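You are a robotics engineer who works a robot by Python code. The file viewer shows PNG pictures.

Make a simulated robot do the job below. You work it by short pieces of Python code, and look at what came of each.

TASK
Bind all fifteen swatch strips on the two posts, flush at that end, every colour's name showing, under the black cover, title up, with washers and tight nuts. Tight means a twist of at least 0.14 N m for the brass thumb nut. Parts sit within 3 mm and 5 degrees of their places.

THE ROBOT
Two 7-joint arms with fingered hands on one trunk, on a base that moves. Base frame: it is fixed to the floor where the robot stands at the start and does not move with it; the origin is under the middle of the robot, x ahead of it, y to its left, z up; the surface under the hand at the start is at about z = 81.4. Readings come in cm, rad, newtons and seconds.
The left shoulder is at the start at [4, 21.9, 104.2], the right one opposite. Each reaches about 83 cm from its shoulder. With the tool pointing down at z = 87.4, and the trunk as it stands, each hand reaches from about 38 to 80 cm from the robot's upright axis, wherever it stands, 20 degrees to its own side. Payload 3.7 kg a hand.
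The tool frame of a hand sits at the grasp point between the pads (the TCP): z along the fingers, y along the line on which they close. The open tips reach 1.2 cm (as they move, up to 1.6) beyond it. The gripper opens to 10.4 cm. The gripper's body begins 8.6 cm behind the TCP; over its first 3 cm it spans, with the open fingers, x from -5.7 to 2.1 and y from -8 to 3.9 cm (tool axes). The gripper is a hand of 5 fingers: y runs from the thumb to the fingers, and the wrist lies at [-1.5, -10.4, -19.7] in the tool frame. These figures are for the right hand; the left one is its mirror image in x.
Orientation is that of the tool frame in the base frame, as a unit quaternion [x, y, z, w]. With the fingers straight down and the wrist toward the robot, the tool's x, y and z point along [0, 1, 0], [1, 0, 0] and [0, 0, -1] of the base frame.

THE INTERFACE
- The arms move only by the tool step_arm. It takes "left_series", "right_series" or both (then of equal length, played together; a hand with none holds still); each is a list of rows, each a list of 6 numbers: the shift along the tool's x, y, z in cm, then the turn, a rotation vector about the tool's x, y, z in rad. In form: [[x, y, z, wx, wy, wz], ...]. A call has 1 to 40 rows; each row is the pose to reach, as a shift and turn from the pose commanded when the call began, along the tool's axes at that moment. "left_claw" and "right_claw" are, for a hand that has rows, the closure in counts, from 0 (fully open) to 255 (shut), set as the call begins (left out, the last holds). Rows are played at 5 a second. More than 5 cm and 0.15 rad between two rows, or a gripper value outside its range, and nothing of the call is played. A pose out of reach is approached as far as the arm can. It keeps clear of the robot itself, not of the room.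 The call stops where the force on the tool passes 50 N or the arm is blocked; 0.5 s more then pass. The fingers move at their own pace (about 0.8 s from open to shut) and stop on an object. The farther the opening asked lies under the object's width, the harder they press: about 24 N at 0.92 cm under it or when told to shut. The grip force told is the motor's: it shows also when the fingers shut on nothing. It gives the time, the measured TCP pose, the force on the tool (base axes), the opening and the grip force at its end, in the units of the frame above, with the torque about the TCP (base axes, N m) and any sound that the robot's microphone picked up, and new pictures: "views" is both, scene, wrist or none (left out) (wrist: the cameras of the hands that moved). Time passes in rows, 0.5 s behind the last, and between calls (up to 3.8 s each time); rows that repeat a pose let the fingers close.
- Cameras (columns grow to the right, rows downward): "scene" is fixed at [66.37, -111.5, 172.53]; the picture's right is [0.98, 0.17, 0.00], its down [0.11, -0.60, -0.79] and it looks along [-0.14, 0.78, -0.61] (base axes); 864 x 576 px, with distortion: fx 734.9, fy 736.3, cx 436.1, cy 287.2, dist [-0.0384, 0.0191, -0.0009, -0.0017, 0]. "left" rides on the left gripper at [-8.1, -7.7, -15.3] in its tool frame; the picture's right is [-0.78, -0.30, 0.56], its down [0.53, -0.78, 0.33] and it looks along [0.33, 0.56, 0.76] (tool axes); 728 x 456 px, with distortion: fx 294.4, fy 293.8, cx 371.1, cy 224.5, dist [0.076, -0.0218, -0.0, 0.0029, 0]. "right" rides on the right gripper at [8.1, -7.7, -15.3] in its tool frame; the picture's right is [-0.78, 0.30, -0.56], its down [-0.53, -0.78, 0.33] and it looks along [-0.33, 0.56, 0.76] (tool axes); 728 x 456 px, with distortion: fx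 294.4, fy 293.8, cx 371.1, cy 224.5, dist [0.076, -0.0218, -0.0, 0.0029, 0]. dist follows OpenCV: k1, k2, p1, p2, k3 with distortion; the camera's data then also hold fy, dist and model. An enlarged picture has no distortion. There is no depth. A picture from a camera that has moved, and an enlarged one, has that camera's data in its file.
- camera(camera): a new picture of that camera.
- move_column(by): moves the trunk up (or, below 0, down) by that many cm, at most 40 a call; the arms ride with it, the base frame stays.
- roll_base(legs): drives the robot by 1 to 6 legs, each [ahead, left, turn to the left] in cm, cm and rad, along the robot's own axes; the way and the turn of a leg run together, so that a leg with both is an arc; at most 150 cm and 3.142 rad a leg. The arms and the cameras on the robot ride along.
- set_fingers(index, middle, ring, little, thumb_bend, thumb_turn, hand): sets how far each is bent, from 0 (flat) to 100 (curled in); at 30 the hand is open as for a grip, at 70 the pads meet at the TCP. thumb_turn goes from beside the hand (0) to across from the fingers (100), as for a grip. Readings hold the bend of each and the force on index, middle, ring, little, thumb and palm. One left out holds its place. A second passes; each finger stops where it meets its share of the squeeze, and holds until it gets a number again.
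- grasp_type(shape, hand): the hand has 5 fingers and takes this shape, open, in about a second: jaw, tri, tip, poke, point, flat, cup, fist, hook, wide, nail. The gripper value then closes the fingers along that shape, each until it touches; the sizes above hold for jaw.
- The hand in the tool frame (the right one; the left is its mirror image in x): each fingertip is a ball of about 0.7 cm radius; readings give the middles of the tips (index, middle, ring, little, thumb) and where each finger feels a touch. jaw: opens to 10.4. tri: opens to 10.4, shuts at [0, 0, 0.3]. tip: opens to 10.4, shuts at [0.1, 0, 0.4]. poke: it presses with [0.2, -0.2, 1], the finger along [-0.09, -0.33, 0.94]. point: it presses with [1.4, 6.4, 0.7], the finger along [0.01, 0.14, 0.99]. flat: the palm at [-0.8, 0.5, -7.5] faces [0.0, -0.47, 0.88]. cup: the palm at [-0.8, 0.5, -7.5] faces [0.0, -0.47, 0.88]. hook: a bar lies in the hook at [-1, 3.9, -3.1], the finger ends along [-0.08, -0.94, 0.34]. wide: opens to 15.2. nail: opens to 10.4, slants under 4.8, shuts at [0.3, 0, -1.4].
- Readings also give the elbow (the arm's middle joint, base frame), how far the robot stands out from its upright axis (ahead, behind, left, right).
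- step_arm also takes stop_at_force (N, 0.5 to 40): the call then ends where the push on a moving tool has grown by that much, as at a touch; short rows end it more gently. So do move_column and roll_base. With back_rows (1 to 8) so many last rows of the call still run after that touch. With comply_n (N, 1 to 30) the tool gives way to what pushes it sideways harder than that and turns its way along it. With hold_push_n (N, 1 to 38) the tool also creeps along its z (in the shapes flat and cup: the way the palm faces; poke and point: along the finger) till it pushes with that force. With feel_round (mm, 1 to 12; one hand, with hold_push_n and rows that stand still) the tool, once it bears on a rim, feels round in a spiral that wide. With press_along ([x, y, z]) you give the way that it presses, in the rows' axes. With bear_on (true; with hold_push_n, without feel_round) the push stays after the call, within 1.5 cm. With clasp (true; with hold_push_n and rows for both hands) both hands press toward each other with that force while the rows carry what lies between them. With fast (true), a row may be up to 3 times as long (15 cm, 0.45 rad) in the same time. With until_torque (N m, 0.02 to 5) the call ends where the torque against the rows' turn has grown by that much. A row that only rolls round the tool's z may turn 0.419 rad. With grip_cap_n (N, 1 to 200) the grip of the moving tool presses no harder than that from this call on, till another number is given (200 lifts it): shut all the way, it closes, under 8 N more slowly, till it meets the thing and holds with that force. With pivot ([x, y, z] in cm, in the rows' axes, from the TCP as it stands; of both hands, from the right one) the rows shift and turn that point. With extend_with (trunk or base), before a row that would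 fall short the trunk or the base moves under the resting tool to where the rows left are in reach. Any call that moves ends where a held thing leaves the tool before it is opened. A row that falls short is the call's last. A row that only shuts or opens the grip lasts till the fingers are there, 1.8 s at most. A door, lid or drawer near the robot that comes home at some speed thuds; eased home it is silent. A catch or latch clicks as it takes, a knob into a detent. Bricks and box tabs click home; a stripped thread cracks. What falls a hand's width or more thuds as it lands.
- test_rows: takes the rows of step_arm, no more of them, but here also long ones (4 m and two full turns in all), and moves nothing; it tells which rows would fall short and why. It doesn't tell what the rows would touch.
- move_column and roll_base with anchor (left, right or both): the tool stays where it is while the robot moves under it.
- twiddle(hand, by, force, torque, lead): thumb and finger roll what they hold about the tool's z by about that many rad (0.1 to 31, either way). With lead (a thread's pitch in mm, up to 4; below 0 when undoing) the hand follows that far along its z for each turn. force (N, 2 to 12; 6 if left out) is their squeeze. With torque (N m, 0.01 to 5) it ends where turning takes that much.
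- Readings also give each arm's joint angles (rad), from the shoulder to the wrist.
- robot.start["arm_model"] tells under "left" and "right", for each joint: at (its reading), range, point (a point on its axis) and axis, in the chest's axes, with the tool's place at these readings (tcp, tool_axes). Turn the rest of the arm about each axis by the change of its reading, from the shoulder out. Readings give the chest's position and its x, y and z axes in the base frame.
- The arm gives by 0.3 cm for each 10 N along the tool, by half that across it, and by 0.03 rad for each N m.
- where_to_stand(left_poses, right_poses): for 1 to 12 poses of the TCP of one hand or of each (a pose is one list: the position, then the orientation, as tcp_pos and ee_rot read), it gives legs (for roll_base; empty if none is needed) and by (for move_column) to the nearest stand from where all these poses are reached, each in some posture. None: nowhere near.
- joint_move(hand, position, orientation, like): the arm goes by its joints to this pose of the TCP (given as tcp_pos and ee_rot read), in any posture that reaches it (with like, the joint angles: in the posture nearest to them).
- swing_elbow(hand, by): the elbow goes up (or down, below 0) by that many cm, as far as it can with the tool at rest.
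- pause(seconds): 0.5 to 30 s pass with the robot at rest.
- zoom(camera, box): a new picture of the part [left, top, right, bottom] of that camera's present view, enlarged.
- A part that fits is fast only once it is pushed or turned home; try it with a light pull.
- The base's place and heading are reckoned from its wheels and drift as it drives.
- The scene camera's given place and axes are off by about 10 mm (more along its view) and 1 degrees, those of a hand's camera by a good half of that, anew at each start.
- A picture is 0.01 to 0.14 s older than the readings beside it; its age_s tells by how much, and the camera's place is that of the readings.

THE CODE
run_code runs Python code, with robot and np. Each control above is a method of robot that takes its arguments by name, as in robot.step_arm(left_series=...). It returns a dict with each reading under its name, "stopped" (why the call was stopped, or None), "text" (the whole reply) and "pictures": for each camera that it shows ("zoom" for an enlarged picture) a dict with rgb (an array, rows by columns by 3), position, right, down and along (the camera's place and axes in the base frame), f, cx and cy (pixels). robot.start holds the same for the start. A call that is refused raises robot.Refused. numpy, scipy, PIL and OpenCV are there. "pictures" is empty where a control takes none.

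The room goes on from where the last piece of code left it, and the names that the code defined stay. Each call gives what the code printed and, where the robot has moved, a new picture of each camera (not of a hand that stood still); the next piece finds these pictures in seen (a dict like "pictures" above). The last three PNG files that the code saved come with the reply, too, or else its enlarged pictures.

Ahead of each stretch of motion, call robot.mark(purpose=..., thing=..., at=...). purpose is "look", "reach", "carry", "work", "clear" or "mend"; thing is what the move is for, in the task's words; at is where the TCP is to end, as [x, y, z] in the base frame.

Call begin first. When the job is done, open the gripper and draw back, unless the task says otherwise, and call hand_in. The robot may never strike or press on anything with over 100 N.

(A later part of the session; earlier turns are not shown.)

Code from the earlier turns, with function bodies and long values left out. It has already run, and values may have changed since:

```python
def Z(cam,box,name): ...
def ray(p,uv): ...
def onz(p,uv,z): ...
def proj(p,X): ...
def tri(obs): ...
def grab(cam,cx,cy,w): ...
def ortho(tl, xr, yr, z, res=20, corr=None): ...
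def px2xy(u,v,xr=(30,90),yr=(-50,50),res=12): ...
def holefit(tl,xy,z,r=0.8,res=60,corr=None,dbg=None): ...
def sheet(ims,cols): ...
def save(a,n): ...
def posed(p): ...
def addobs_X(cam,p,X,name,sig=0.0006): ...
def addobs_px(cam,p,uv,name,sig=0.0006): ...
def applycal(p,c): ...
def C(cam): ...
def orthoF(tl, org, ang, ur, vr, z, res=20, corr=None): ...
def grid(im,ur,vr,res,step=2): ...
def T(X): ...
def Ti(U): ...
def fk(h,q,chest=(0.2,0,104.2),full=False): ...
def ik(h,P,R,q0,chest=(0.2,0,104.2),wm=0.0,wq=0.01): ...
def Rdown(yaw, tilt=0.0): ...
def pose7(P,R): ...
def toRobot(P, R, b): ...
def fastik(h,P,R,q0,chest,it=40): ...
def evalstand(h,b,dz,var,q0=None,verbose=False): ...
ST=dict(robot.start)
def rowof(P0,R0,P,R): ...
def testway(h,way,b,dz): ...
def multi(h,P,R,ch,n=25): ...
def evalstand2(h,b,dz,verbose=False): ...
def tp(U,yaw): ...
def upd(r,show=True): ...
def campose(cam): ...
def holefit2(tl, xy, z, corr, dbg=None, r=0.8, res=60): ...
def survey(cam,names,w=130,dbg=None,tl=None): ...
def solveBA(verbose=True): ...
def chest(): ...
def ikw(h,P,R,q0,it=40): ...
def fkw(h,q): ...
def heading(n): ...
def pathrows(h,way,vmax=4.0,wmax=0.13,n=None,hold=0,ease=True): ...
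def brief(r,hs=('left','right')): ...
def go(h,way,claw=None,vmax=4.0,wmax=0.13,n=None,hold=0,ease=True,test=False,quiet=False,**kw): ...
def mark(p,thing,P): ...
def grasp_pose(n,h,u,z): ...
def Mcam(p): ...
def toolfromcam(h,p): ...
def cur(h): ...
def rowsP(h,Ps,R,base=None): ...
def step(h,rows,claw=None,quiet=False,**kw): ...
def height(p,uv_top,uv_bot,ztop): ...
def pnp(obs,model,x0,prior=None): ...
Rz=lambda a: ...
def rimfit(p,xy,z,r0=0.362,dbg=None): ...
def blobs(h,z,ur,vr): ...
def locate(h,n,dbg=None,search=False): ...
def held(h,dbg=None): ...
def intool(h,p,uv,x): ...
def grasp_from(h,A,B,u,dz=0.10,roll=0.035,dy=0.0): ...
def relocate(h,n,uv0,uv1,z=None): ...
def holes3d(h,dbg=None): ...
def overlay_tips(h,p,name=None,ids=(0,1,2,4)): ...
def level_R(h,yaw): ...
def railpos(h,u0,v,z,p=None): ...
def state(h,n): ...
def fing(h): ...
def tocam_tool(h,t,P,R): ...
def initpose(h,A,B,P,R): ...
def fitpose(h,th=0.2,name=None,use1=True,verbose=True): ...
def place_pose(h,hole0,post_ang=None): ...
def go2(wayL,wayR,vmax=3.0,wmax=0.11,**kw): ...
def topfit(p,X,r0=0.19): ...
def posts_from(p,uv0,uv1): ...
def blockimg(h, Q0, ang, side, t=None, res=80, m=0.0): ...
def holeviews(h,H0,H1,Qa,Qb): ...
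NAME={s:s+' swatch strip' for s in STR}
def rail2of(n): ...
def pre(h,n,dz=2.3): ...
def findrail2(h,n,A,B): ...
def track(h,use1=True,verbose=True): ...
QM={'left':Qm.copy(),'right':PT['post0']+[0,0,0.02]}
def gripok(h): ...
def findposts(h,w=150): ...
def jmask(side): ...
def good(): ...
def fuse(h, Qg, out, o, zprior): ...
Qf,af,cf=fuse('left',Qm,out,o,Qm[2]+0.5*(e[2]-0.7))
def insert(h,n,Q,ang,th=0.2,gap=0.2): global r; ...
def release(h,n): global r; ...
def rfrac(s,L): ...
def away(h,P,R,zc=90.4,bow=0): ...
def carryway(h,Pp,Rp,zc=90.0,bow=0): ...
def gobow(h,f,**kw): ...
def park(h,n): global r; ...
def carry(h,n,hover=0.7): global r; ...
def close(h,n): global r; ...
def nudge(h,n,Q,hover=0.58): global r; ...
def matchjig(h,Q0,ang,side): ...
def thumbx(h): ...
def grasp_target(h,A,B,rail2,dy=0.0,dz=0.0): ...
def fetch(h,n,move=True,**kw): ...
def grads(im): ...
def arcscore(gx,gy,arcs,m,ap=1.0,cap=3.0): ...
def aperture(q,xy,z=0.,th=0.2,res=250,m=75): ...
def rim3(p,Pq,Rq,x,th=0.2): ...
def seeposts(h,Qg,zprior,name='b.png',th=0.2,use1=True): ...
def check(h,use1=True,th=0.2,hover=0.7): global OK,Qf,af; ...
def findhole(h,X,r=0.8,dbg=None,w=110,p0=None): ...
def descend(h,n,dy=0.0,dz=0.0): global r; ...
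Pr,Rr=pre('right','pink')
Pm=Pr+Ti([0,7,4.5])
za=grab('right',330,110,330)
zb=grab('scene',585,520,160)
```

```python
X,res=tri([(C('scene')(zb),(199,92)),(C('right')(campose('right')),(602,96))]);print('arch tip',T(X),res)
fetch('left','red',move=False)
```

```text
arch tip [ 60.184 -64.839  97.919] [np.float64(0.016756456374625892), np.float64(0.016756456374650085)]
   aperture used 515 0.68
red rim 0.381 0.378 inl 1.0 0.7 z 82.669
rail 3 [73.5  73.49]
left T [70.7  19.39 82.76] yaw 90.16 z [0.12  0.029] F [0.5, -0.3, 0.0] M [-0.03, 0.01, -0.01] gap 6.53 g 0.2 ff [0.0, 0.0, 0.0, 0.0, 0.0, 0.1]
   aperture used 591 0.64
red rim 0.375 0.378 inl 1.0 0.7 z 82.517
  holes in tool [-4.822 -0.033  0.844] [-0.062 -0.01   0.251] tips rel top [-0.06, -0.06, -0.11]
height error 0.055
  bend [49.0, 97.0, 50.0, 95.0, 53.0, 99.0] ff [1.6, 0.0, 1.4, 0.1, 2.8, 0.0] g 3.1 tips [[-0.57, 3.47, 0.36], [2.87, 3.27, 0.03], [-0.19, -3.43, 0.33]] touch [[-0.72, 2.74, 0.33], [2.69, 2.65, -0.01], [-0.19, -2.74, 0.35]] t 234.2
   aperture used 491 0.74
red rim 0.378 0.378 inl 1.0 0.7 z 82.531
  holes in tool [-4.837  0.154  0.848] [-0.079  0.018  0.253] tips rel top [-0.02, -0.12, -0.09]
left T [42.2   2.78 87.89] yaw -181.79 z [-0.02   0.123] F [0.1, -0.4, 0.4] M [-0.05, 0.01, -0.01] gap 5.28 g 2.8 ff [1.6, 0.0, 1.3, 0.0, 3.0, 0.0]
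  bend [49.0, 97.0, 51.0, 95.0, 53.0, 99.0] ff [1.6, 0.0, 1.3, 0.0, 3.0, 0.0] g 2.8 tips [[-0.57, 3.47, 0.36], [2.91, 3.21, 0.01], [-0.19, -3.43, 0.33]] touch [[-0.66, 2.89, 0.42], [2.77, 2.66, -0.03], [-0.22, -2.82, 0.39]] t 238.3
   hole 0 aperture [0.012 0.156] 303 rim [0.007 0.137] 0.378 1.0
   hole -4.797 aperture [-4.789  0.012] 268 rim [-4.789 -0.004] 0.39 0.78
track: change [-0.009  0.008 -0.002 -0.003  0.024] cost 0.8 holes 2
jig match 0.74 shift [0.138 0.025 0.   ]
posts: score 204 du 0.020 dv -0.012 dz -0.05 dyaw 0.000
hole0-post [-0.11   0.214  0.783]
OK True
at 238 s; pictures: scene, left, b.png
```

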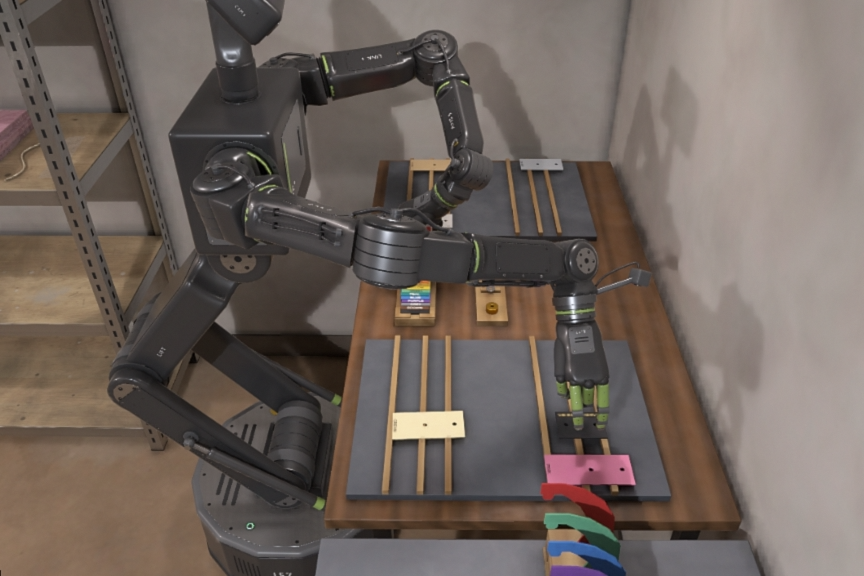

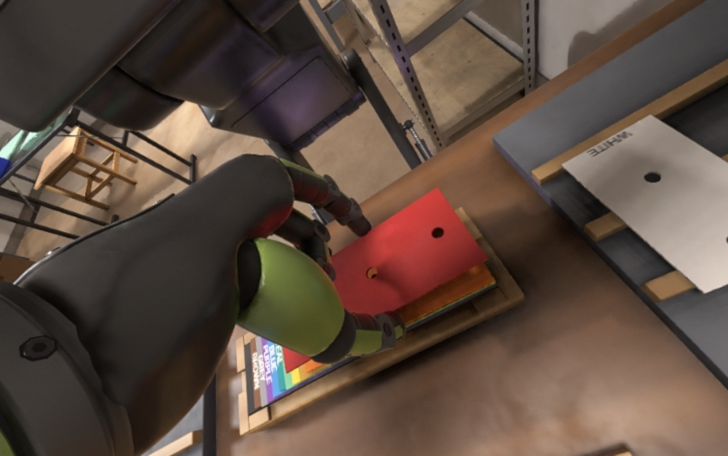

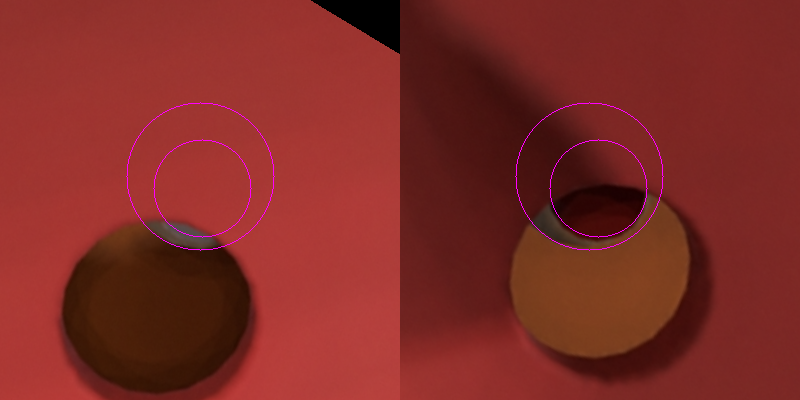

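```python
insert('left','red',Qf,af)
```

```text
STOPPED: stopped in row 9 (left hand): the held thing left the tool; the commanded pose is now the measured one
left T [42.18  2.46 85.38] yaw -182.94 z [-0.021  0.123] F [-0.3, -0.2, -1.2] M [0.03, 0.01, -0.04] gap 4.92 g 0.1 ff [0.2, 0.0, 0.2, 0.0, 0.6, 0.1]
['stopped in row 9 (left hand): the held thing left the tool; the commanded pose is now the measured one']
  bend [50.0, 97.0, 53.0, 95.0, 52.0, 100.0] ff [0.2, 0.0, 0.2, 0.0, 0.6, 0.1] g 0.1 tips [[-0.68, 3.14, 0.49], [2.64, 2.99, 0.08], [-0.05, -3.08, 0.28]] touch [[-0.14, -2.73, -0.11]] t 240.6
at 241 s; pictures: scene, left, a.png
```

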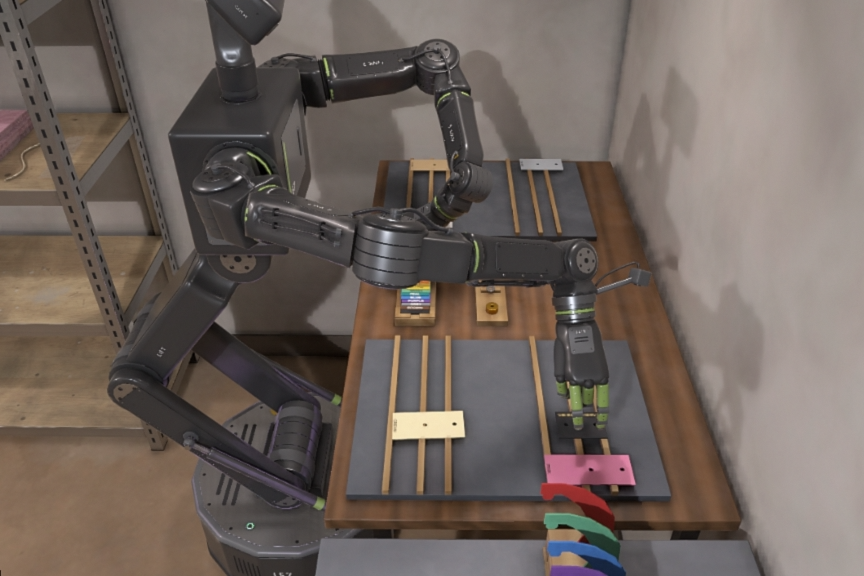

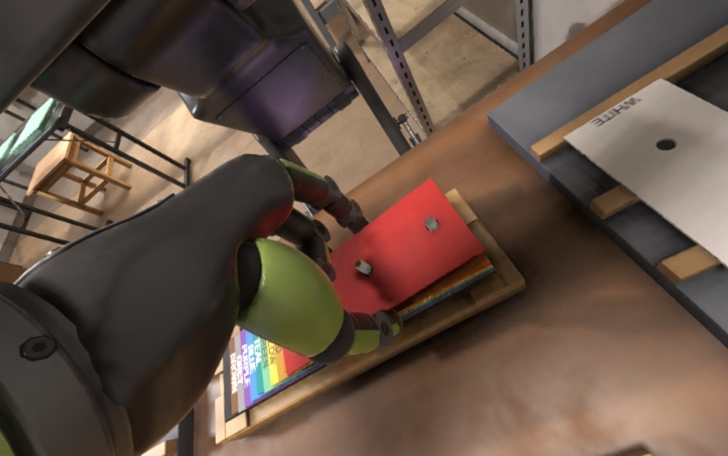

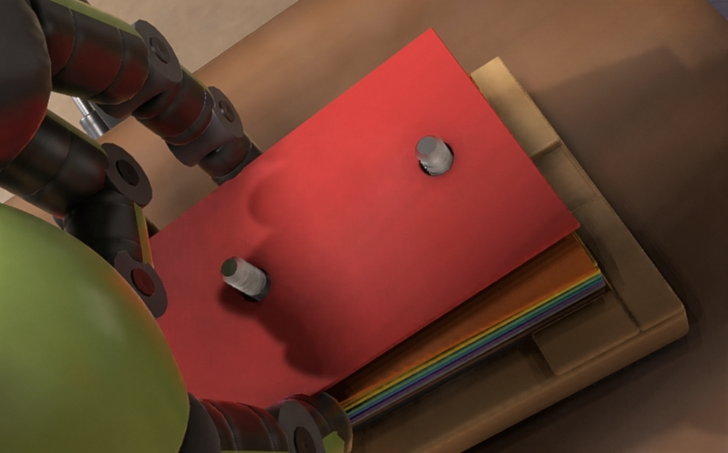

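```python
release('left','red'); COUNT=10
print(ST['left_bend'])
```

```text
bend [45.0, 97.0, 46.0, 95.0, 44.0, 100.0] ff [0.0, 0.0, 0.1, 0.1, 0.0, 0.0] g 0.0 tips [[-0.6, 4.02, 0.38], [2.66, 3.89, 0.13], [-0.11, -4.12, 0.29]] touch [] t 241.9
[45.0, 97.0, 46.0, 95.0, 44.0, 100.0]
at 242 s; pictures: scene, left
```

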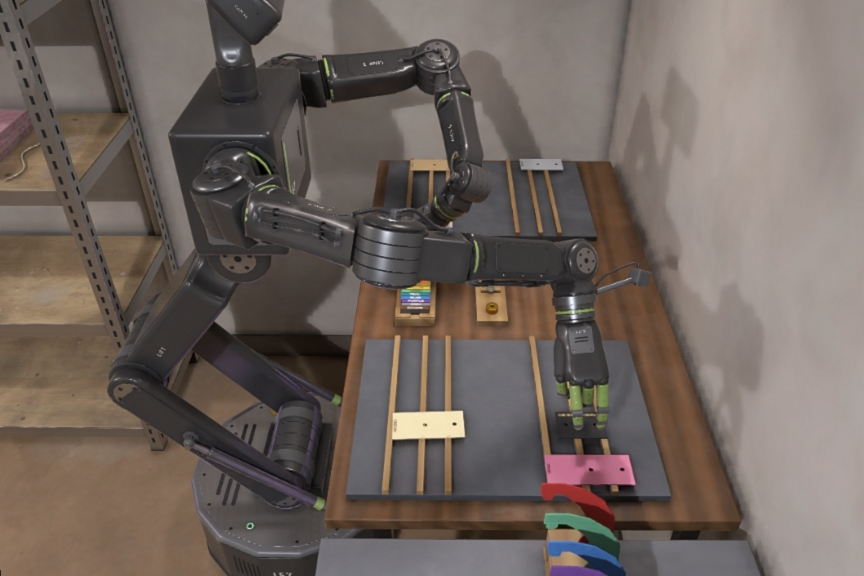

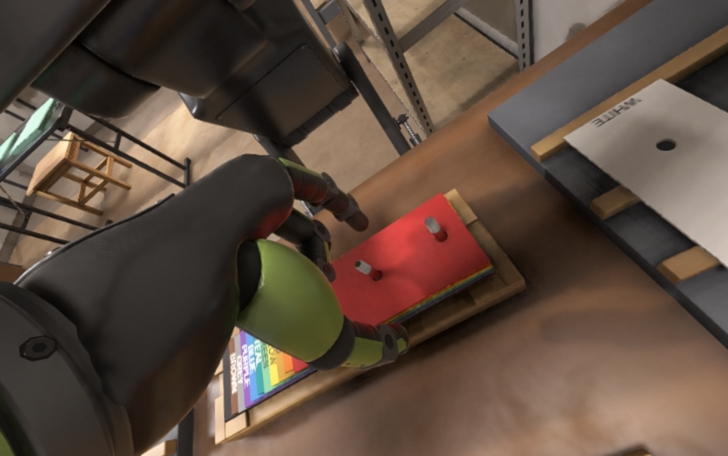

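```python
z=robot.zoom(camera='left',box=[300,170,540,350]);save(z['pictures']['zoom']['rgb'],'a.png')
print(T(QM['left']))
```

```text
[42.127  7.518 86.935]
at 242 s; pictures: a.png
```

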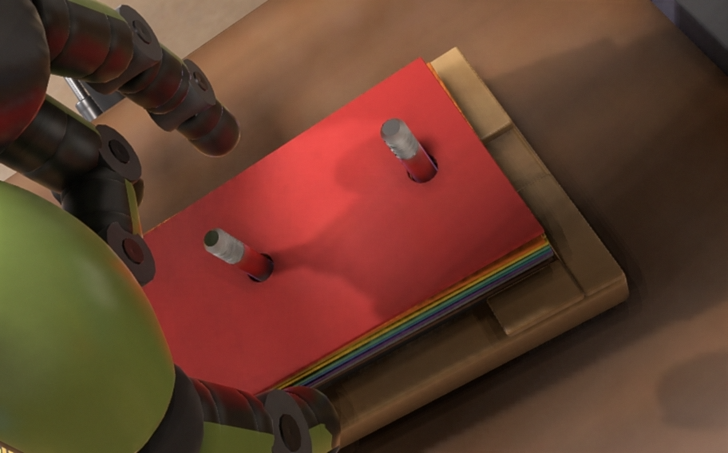

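```python
thumbx('left'); park('left','tan')
thumbx('right');Pr,Rr=pre('right','pink');mark('reach',NAME['pink'],Pr)
P0,R0=cur('right')
r=go('right',[((P0+Pr)/2+[0,0,1.0],Rr),(Pr,Rr)],vmax=3,test=True)
print(ST['right_fingertips'],ST['left_fingertips'])
```

```text
left T [45.7  46.44 85.02] yaw 89.9 z [0.121 0.019] F [0.0, 0.1, -0.7] M [-0.03, 0.0, 0.02] gap 6.51 g 0.1 ff [0.1, 0.0, 0.0, 0.0, 0.0, 0.0]
right T [ 70.6  -50.57  85.17] yaw -89.52 z [0.125 0.016] F [-0.5, -0.4, 0.2] M [0.02, -0.01, 0.01] gap 6.75 g 0.0 ff [0.0, 0.0, 0.0, 0.0, 0.1, 0.1]
[[0.64, 3.92, 0.42], [-1.02, -1.95, -3.5], [-2.64, 3.98, -0.02], [-3.5, -0.74, -1.84], [0.13, -4.29, 0.4]] [[-0.6, 4.02, 0.38], [0.93, -0.97, -5.2], [2.7, 3.98, 0.05], [3.41, -1.23, -5.93], [-0.11, -4.12, 0.29]]
at 248 s; pictures: scene, right, left
```

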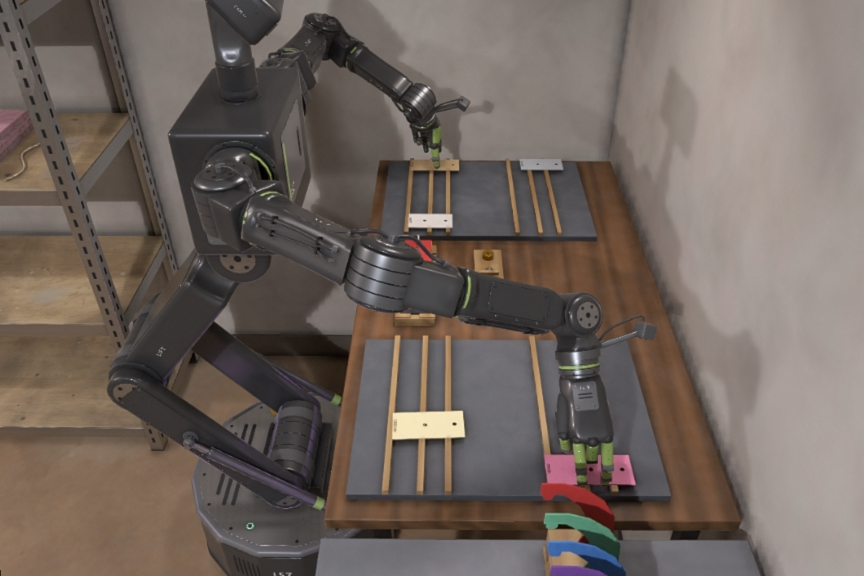

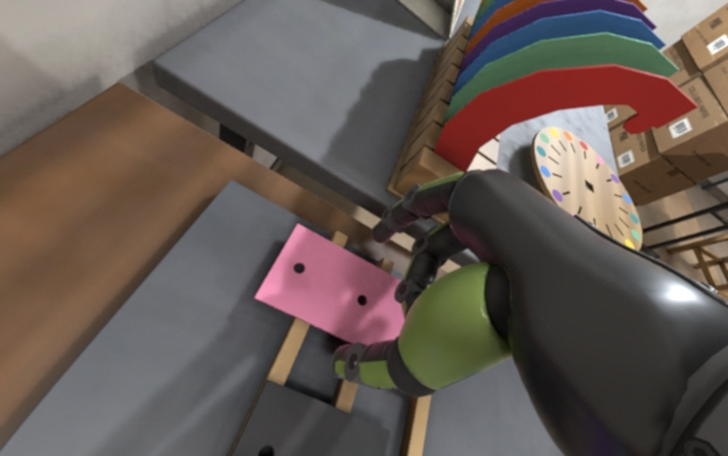

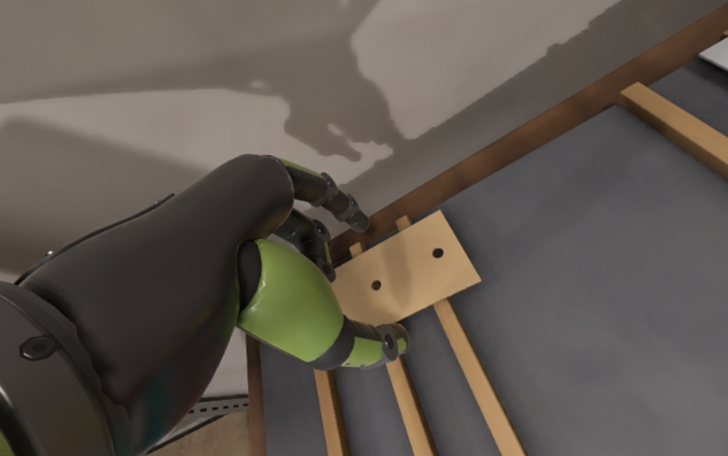

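```python
mark('reach',NAME['pink'],pre('right','pink',0)[0])
r=upd(robot.set_fingers(hand='right',middle=97,little=95));fing('right')
fetch('right','pink',move=False)
print(ST['right_fingertips'])
```

```text
bend [45.0, 90.0, 45.0, 77.0, 45.0, 99.0] ff [0.0, 0.0, 0.1, 0.0, 0.0, 0.1] g 0.0 tips [[0.64, 3.92, 0.42], [-2.64, 3.98, -0.02], [0.13, -4.29, 0.4]] touch [] t 249.5
   aperture used 591 0.78
   aperture used 546 0.79
pink rim 0.378 0.378 inl 0.7 0.7 z 82.612
rail 3 [73.36 73.36]
right T [ 70.76 -50.59  82.76] yaw -89.98 z [0.117 0.013] F [0.0, 0.1, 0.0] M [-0.01, 0.01, 0.0] gap 6.75 g 0.0 ff [0.1, 0.1, 0.0, 0.0, 0.1, 0.0]
   aperture used 599 0.79
   aperture used 507 0.57
pink rim 0.378 0.378 inl 0.7 0.7 z 82.571
  holes in tool [ 4.435 -0.004  0.711] [-0.329 -0.009  0.148] tips rel top [-0.13, -0.08, -0.22]
height error -0.0
  bend [48.0, 91.0, 50.0, 77.0, 53.0, 100.0] ff [1.7, 0.0, 1.4, 0.0, 3.3, 0.0] g 3.6 tips [[0.62, 3.51, 0.4], [-2.84, 3.38, 0.03], [0.14, -3.3, 0.41]] touch [[0.69, 2.86, 0.5], [-2.66, 2.74, 0.0], [0.1, -2.69, 0.45]] t 252.3
   aperture used 527 0.79
pink rim 0.375 0.378 inl 0.89 0.7 z 82.584
  holes in tool [4.469 0.28  0.711] [-0.292  0.119  0.146] tips rel top [-0.13, -0.17, -0.23]
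right T [41.87  3.21 87.32] yaw 1.83 z [-0.017  0.113] F [0.4, 0.2, 0.2] M [-0.02, 0.02, 0.03] gap 5.3 g 3.0 ff [1.6, 0.1, 1.5, 0.0, 3.2, 0.0]
  bend [48.0, 91.0, 50.0, 77.0, 53.0, 99.0] ff [1.6, 0.1, 1.5, 0.0, 3.2, 0.0] g 3.0 tips [[0.62, 3.51, 0.4], [-2.73, 3.24, -0.01], [0.14, -3.3, 0.41]] touch [[0.69, 2.87, 0.5], [-2.7, 2.86, 0.05], [0.18, -2.69, 0.45]] t 258.1
   hole 0 aperture [ 0.044 -0.052] 447 rim [ 0.045 -0.05 ] 0.378 1.0
   hole -4.797 aperture [-4.729  0.02 ] 362 rim [-4.71   0.026] 0.372 0.65
track: change [ 0.043  0.004  0.044 -0.006 -0.011] cost 1.3 holes 2
jig match 0.59 shift [ 0.012 -0.038  0.   ]
posts: score 488 du 0.060 dv 0.008 dz -0.17 dyaw -0.004
hole0-post [-0.147  0.145  0.416]
OK True
[[0.62, 3.51, 0.4], [-0.89, -1.77, -4.11], [-2.73, 3.24, -0.01], [-3.38, -0.95, -1.96], [0.14, -3.3, 0.41]]
at 258 s; pictures: scene, right, b.png
```

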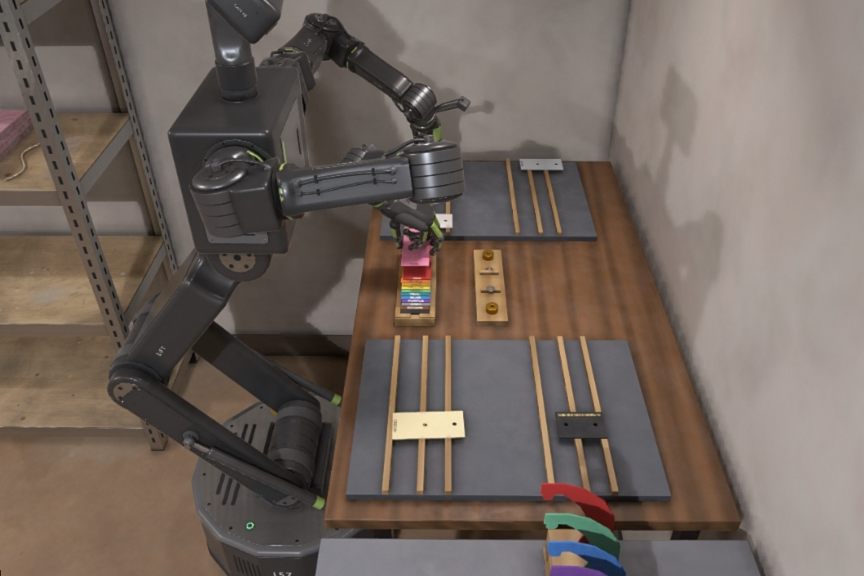

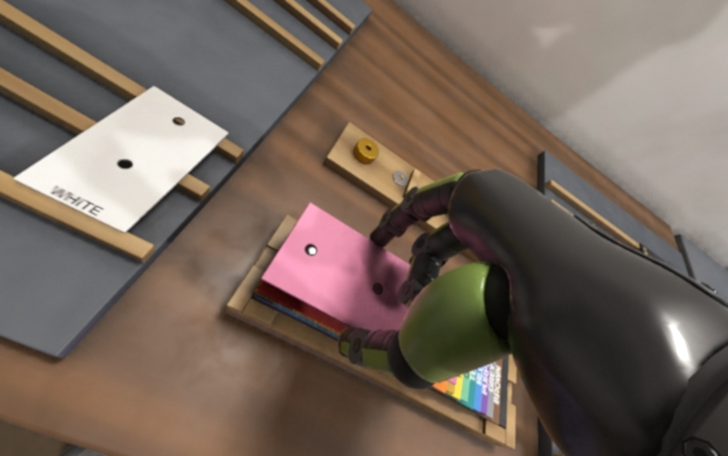

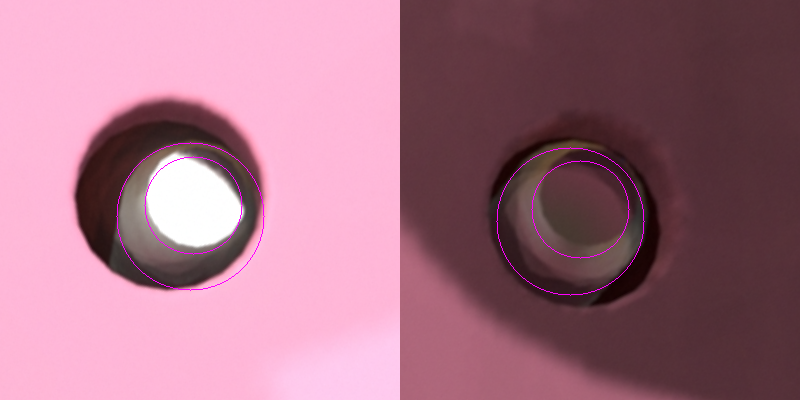

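```python
insert('right','pink',Qf,af)
print(r['stopped'])
```

```text
STOPPED: stopped in row 8 (right hand): the force on the tool changed by as much as was asked; the commanded pose now lies on the row's line, as far along as the tool got
right T [42.16  3.13 85.19] yaw 2.27 z [-0.019  0.113] F [0.8, 0.2, 2.4] M [-0.06, 0.03, 0.03] gap 5.14 g 0.2 ff [0.2, 0.0, 0.1, 0.1, 0.0, 0.1]
["stopped in row 8 (right hand): the force on the tool changed by as much as was asked; the commanded pose now lies on the row's line, as far along as the tool got"]
  bend [50.0, 92.0, 53.0, 77.0, 55.0, 99.0] ff [0.2, 0.0, 0.1, 0.1, 0.0, 0.1] g 0.2 tips [[0.6, 3.23, 0.42], [-2.69, 3.05, -0.01], [0.14, -3.3, 0.41]] touch [] t 260.6
stopped in row 8 (right hand): the force on the tool changed by as much as was asked; the commanded pose now lies on the row's line, as far along as the tool got
at 261 s; pictures: scene, right, a.png
```

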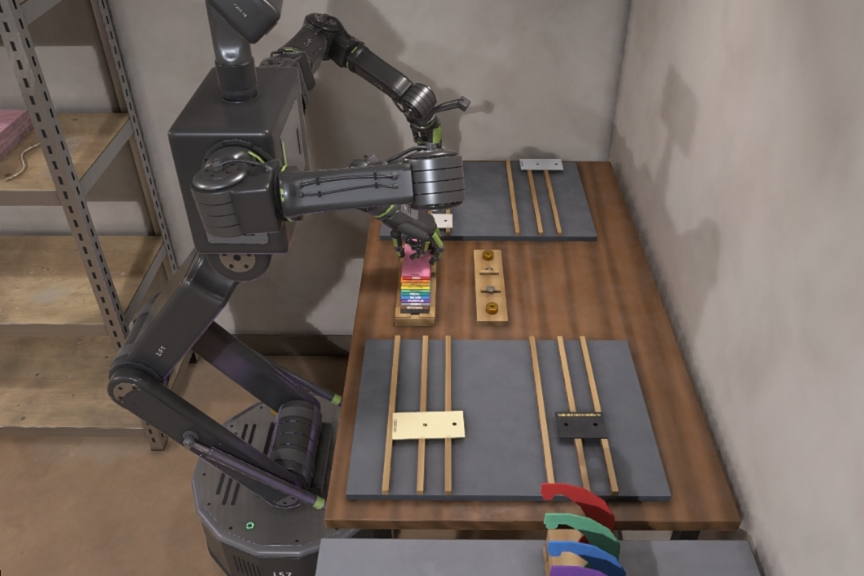

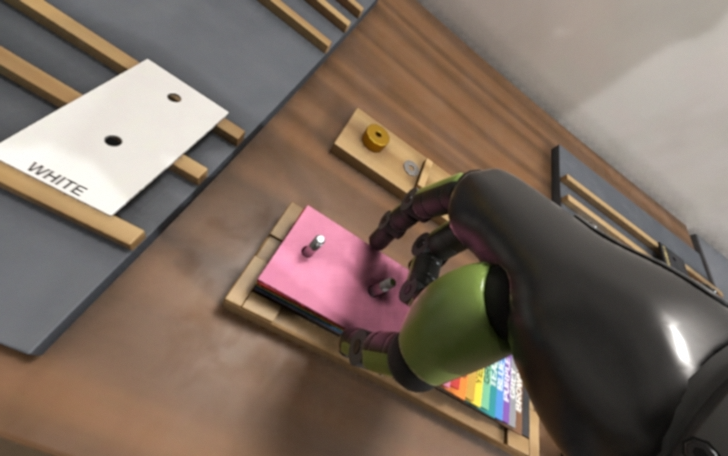

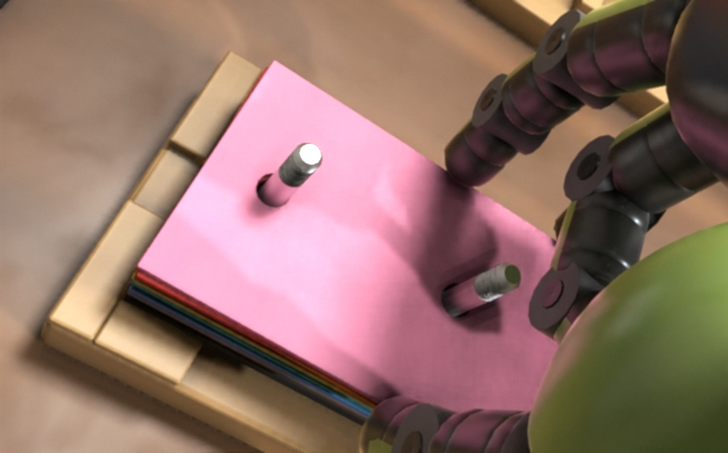

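```python
release('right','pink'); COUNT=11
thumbx('right'); park('right','cream')
fetch('left','tan',move=False)
```

```text
bend [45.0, 97.0, 45.0, 77.0, 46.0, 99.0] ff [0.0, 0.1, 0.0, 0.0, 0.0, 0.1] g 0.1 tips [[0.62, 3.95, 0.55], [-2.69, 4.03, 0.03], [0.1, -4.32, 0.35]] touch [] t 266.0
right T [ 45.91 -41.61  85.29] yaw -89.07 z [0.132 0.011] F [0.0, 0.4, -1.1] M [-0.04, 0.01, 0.01] gap 6.8 g 0.0 ff [0.1, 0.0, 0.0, 0.1, 0.0, 0.0]
   aperture used 390 0.72
tan rim 0.374 0.378 inl 0.92 0.7 z 82.512
rail 3 [48.6 48.6]
left T [45.91 46.54 82.83] yaw 89.72 z [0.121 0.027] F [-0.2, -0.6, -1.5] M [0.02, 0.0, 0.0] gap 6.51 g 0.0 ff [0.0, 0.1, 0.0, 0.1, 0.1, 0.0]
   aperture used 330 0.75
tan rim 0.379 0.378 inl 0.85 0.7 z 82.629
  holes in tool [-3.995 -0.004  0.702] [ 0.765 -0.025  0.108] tips rel top [-0.07, -0.15, -0.1]
height error 0.014
  bend [49.0, 97.0, 50.0, 95.0, 53.0, 99.0] ff [1.5, 0.0, 1.4, 0.0, 2.8, 0.1] g 3.0 tips [[-0.7, 3.49, 0.36], [2.75, 3.33, 0.11], [-0.2, -3.39, 0.42]] touch [[-0.73, 2.93, 0.38], [2.71, 2.7, 0.12], [-0.17, -2.72, 0.43]] t 273.7
   aperture used 375 0.71
tan rim 0.377 0.378 inl 0.9 0.7 z 82.637
  holes in tool [-4.064  0.209  0.705] [0.693 0.027 0.112] tips rel top [-0.05, -0.23, -0.22]
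left T [42.52  3.41 87.81] yaw -182.02 z [-0.027  0.121] F [-0.6, 0.2, -0.2] M [0.0, 0.02, 0.0] gap 5.3 g 2.6 ff [1.4, 0.1, 1.4, 0.0, 2.8, 0.0]
  bend [49.0, 97.0, 50.0, 95.0, 53.0, 99.0] ff [1.4, 0.1, 1.4, 0.0, 2.8, 0.0] g 2.6 tips [[-0.7, 3.49, 0.36], [2.64, 3.29, 0.09], [-0.19, -3.3, 0.45]] touch [[-0.7, 2.84, 0.42], [2.71, 2.63, 0.17], [-0.21, -2.67, 0.4]] t 278.4
   hole 0 aperture [0.064 0.052] 546 rim [0.064 0.043] 0.377 1.0
   hole -4.797 aperture [-4.729 -0.032] 276 rim [-4.711 -0.046] 0.365 0.68
track: change [-0.065 -0.016  0.012 -0.002  0.014] cost 0.6 holes 2
jig match 0.69 shift [0.038 0.025 0.   ]
posts: score 626 du 0.092 dv 0.052 dz 0.03 dyaw 0.000
hole0-post [0.258 0.053 0.659]
OK True
at 278 s; pictures: scene, right, left, b.png
```

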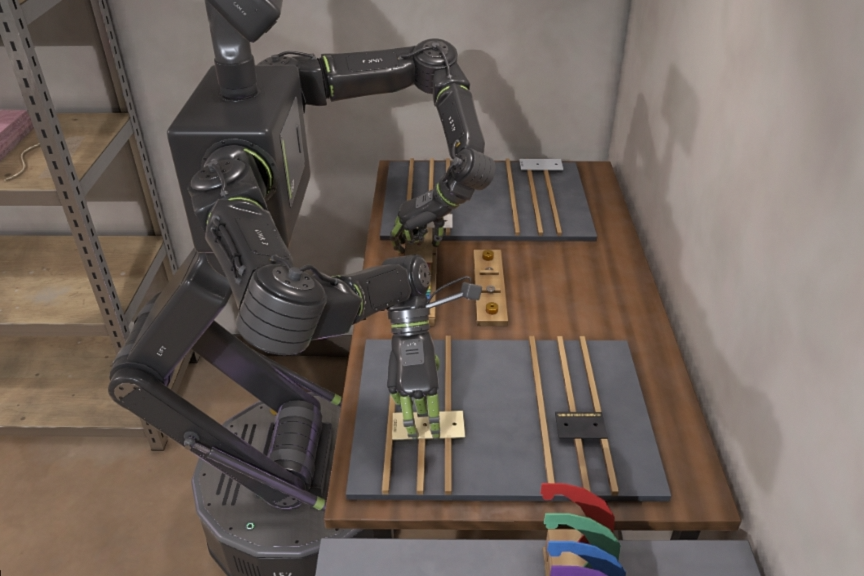

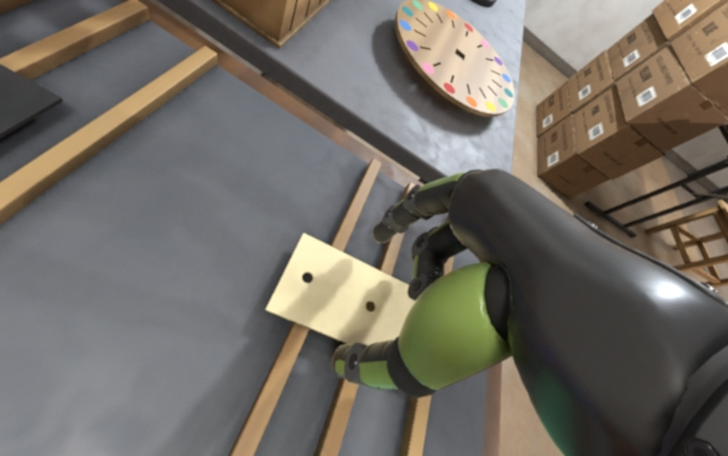

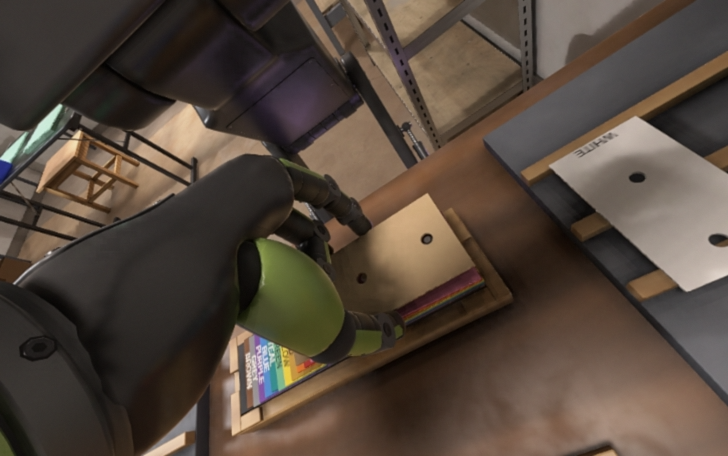

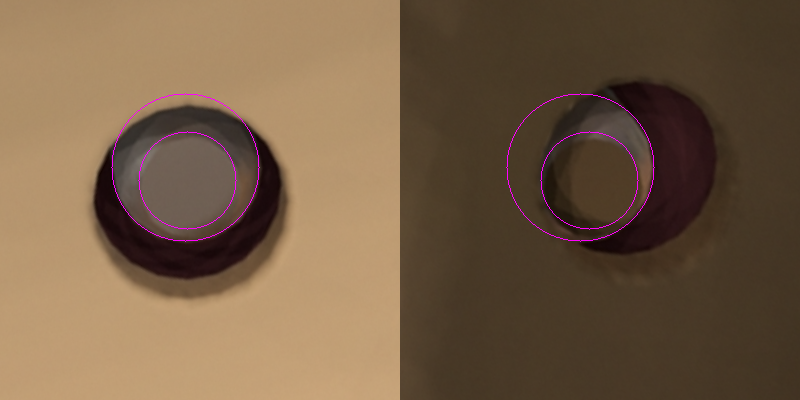

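```python
insert('left','tan',Qf,af)
print(r['stopped'])
```

```text
STOPPED: stopped in row 8 (left hand): the held thing left the tool; the commanded pose is now the measured one
left T [42.13  3.34 85.91] yaw -183.04 z [-0.019  0.124] F [-1.1, 0.0, 0.6] M [-0.02, 0.0, -0.03] gap 4.81 g 0.0 ff [0.0, 0.0, 0.0, 0.0, 0.0, 0.0]
['stopped in row 8 (left hand): the held thing left the tool; the commanded pose is now the measured one']
  bend [50.0, 97.0, 52.0, 95.0, 52.0, 100.0] ff [0.0, 0.0, 0.0, 0.0, 0.0, 0.0] g 0.0 tips [[-0.71, 3.3, 0.47], [2.63, 2.96, 0.15], [-0.1, -3.15, 0.29]] touch [] t 280.5
stopped in row 8 (left hand): the held thing left the tool; the commanded pose is now the measured one
at 281 s; pictures: scene, left, a.png
```

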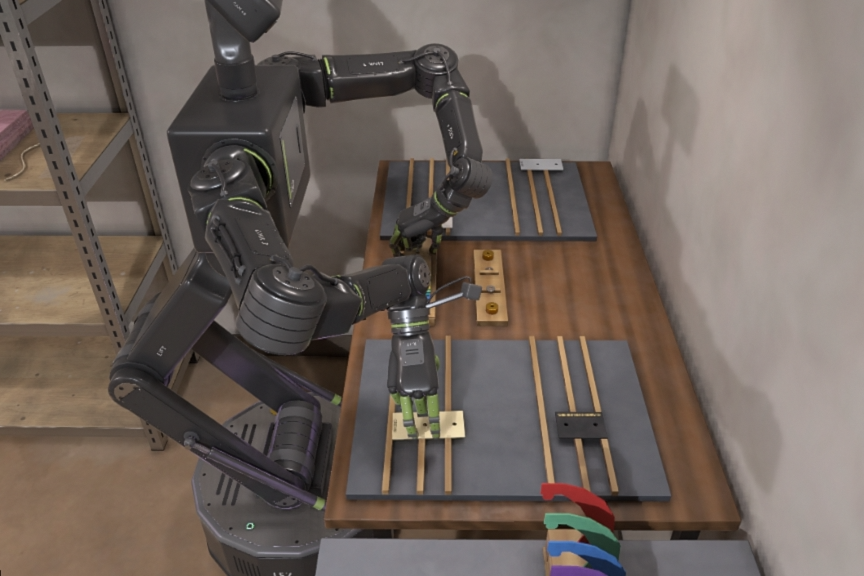

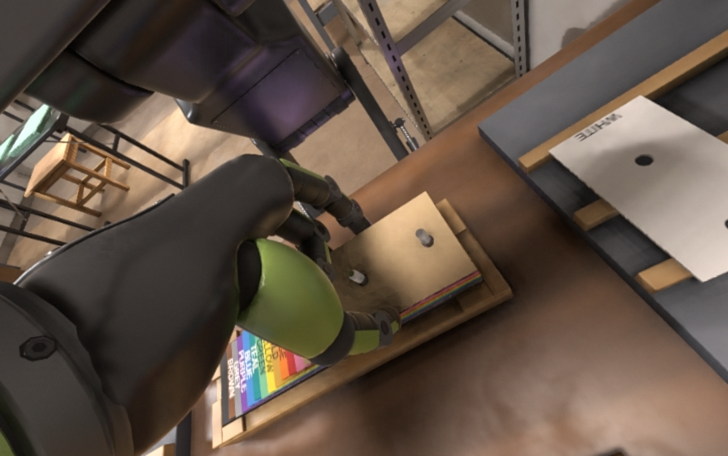

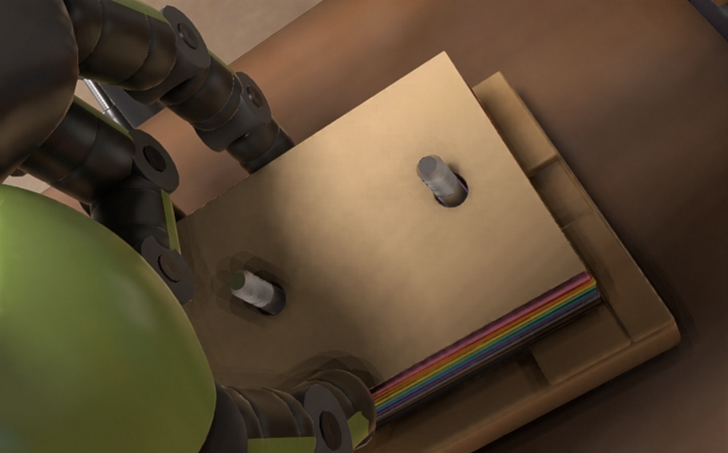

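```python
release('left','tan'); COUNT=12
z=robot.zoom(camera='left',box=[300,170,540,350]);save(z['pictures']['zoom']['rgb'],'a.png')
```

```text
bend [45.0, 97.0, 46.0, 95.0, 45.0, 100.0] ff [0.0, 0.0, 0.0, 0.1, 0.0, 0.0] g 0.0 tips [[-0.6, 3.88, 0.42], [2.77, 3.78, 0.13], [-0.05, -4.13, 0.27]] touch [] t 285.8
at 286 s; pictures: scene, left, a.png
```

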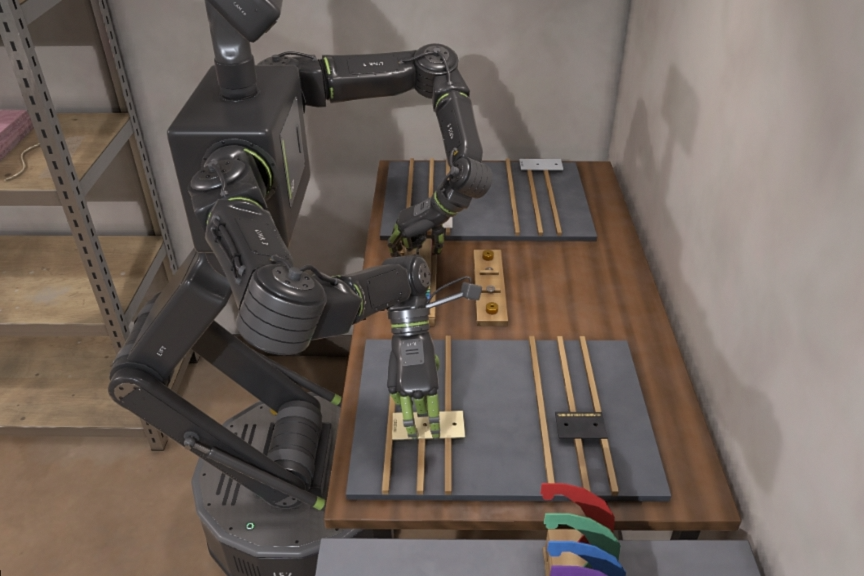

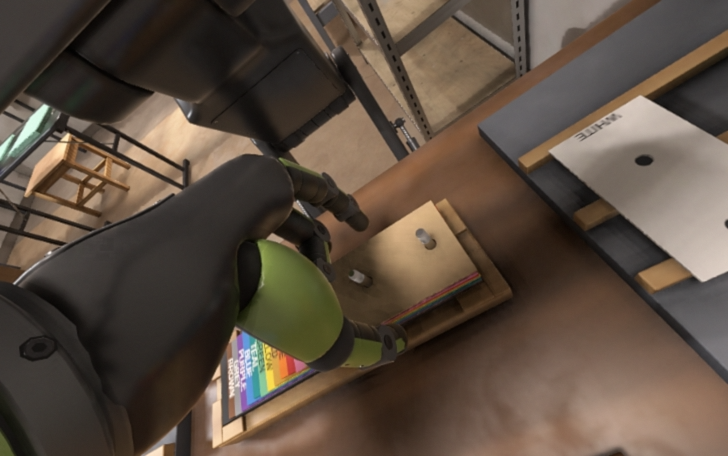

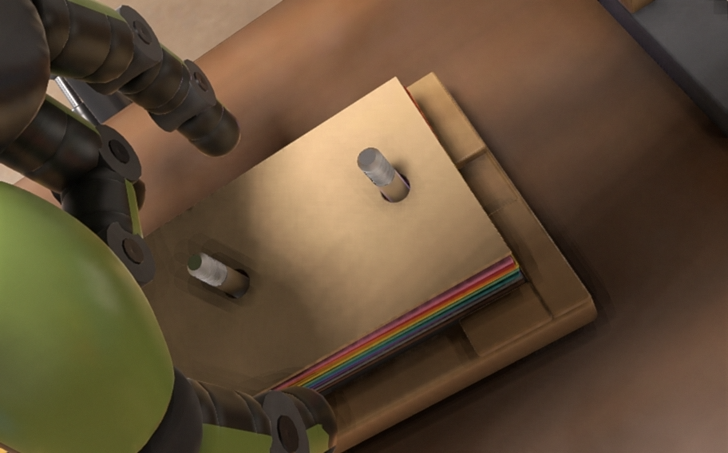

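```python
thumbx('left'); park('left','silver')
fetch('right','cream',move=False)
```

```text
left T [70.82 47.08 85.3 ] yaw 89.74 z [0.12  0.023] F [-0.1, 1.1, -0.2] M [-0.04, 0.0, 0.02] gap 6.55 g 0.1 ff [0.0, 0.1, 0.1, 0.1, 0.1, 0.0]
cream rim 0.376 0.378 inl 0.85 0.9 z 82.533
rail 3 [48.43 48.44]
right T [ 45.58 -41.67  82.79] yaw -89.13 z [0.121 0.017] F [-0.7, 0.2, 0.2] M [-0.03, 0.0, -0.01] gap 6.8 g 0.0 ff [0.1, 0.0, 0.0, 0.0, 0.0, 0.1]
   aperture used 384 0.64
cream rim 0.382 0.378 inl 0.99 0.7 z 82.617
  holes in tool [ 3.835 -0.108  0.64 ] [-0.924  0.041  0.057] tips rel top [-0.18, -0.17, -0.19]
height error -0.023
  bend [48.0, 97.0, 50.0, 77.0, 53.0, 99.0] ff [1.6, 0.0, 1.4, 0.2, 3.0, 0.1] g 3.4 tips [[0.66, 3.5, 0.58], [-2.74, 3.37, 0.09], [0.1, -3.25, 0.45]] touch [[0.61, 2.89, 0.46], [-2.8, 2.86, 0.07], [0.0, -2.67, 0.47]] t 292.6
   aperture used 429 0.5
cream rim 0.38 0.378 inl 1.0 0.7 z 82.624
  holes in tool [3.868 0.305 0.647] [-0.889  0.13   0.06 ] tips rel top [-0.31, -0.24, -0.28]
bow 0 right hand would fall short: row 8, 9, 10, 11 (row 8: joint 4 at its end (1 is at the shoulder); short by 2.5 cm and 0.122 rad; another posture of the
right T [41.99  3.91 87.47] yaw 2.19 z [-0.019  0.119] F [0.1, -0.6, -0.4] M [-0.01, -0.02, 0.01] gap 5.34 g 3.2 ff [1.6, 0.0, 1.6, 0.0, 3.2, 0.0]
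  bend [48.0, 97.0, 50.0, 77.0, 54.0, 99.0] ff [1.6, 0.0, 1.6, 0.0, 3.2, 0.0] g 3.2 tips [[0.66, 3.5, 0.58], [-2.8, 3.32, 0.14], [0.11, -3.29, 0.38]] touch [[0.6, 3.01, 0.51], [-2.71, 2.74, 0.09], [0.06, -2.68, 0.34]] t 298.0
   hole 0 aperture [ 0.028 -0.064] 418 rim [ 0.028 -0.061] 0.378 0.89
   hole -4.797 aperture [-4.753  0.024] 324 rim [-4.738  0.036] 0.365 0.78
track: change [ 0.027  0.003  0.024 -0.006 -0.015] cost 0.8 holes 2
jig match 0.63 shift [ 0.05  -0.025  0.   ]
posts: score 521 du -0.012 dv 0.076 dz -0.13 dyaw 0.000
hole0-post [0.038 0.14  0.552]
OK True
at 298 s; pictures: scene, right, left, b.png
```

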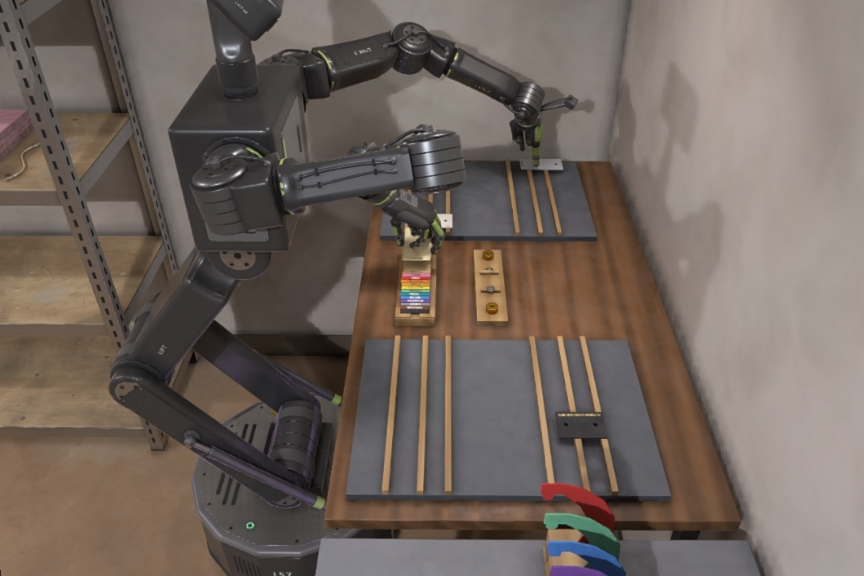

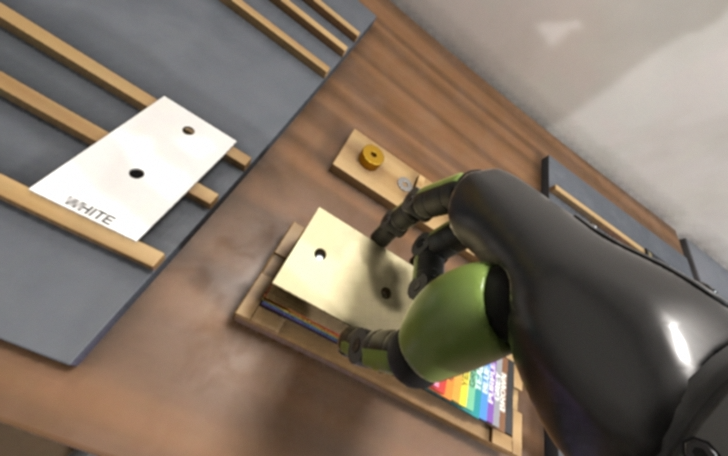

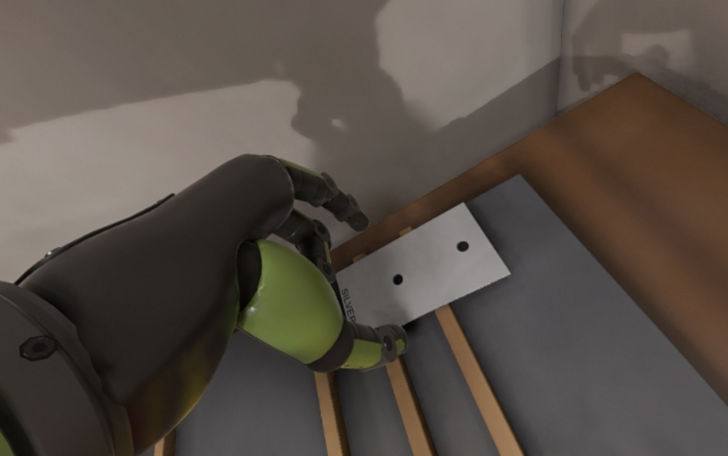

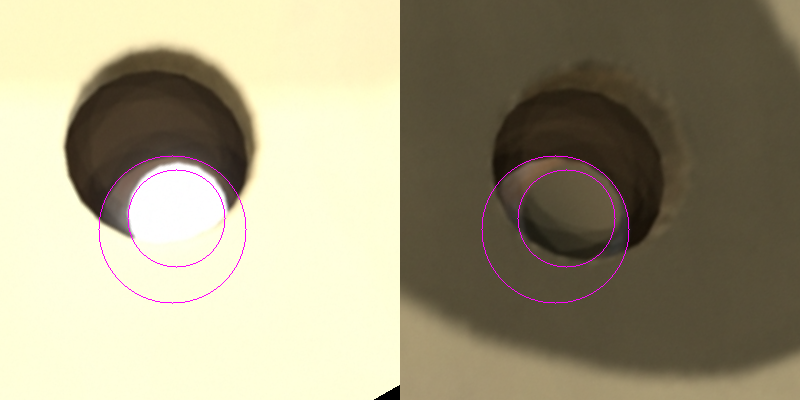

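```python
insert('right','cream',Qf,af)
print(r['stopped'])
```

```text
STOPPED: stopped in row 8 (right hand): the held thing left the tool; the commanded pose is now the measured one
right T [42.14  3.91 86.27] yaw 2.57 z [-0.022  0.118] F [0.6, 0.3, -0.6] M [0.0, 0.01, 0.0] gap 5.01 g 0.2 ff [0.1, 0.0, 0.1, 0.0, 0.1, 0.0]
['stopped in row 8 (right hand): the held thing left the tool; the commanded pose is now the measured one']
  bend [50.0, 97.0, 53.0, 77.0, 55.0, 100.0] ff [0.1, 0.0, 0.1, 0.0, 0.1, 0.0] g 0.2 tips [[0.49, 3.3, 0.56], [-2.81, 2.95, 0.03], [0.09, -3.22, 0.29]] touch [] t 299.9
stopped in row 8 (right hand): the held thing left the tool; the commanded pose is now the measured one
at 300 s; pictures: scene, right, a.png
```

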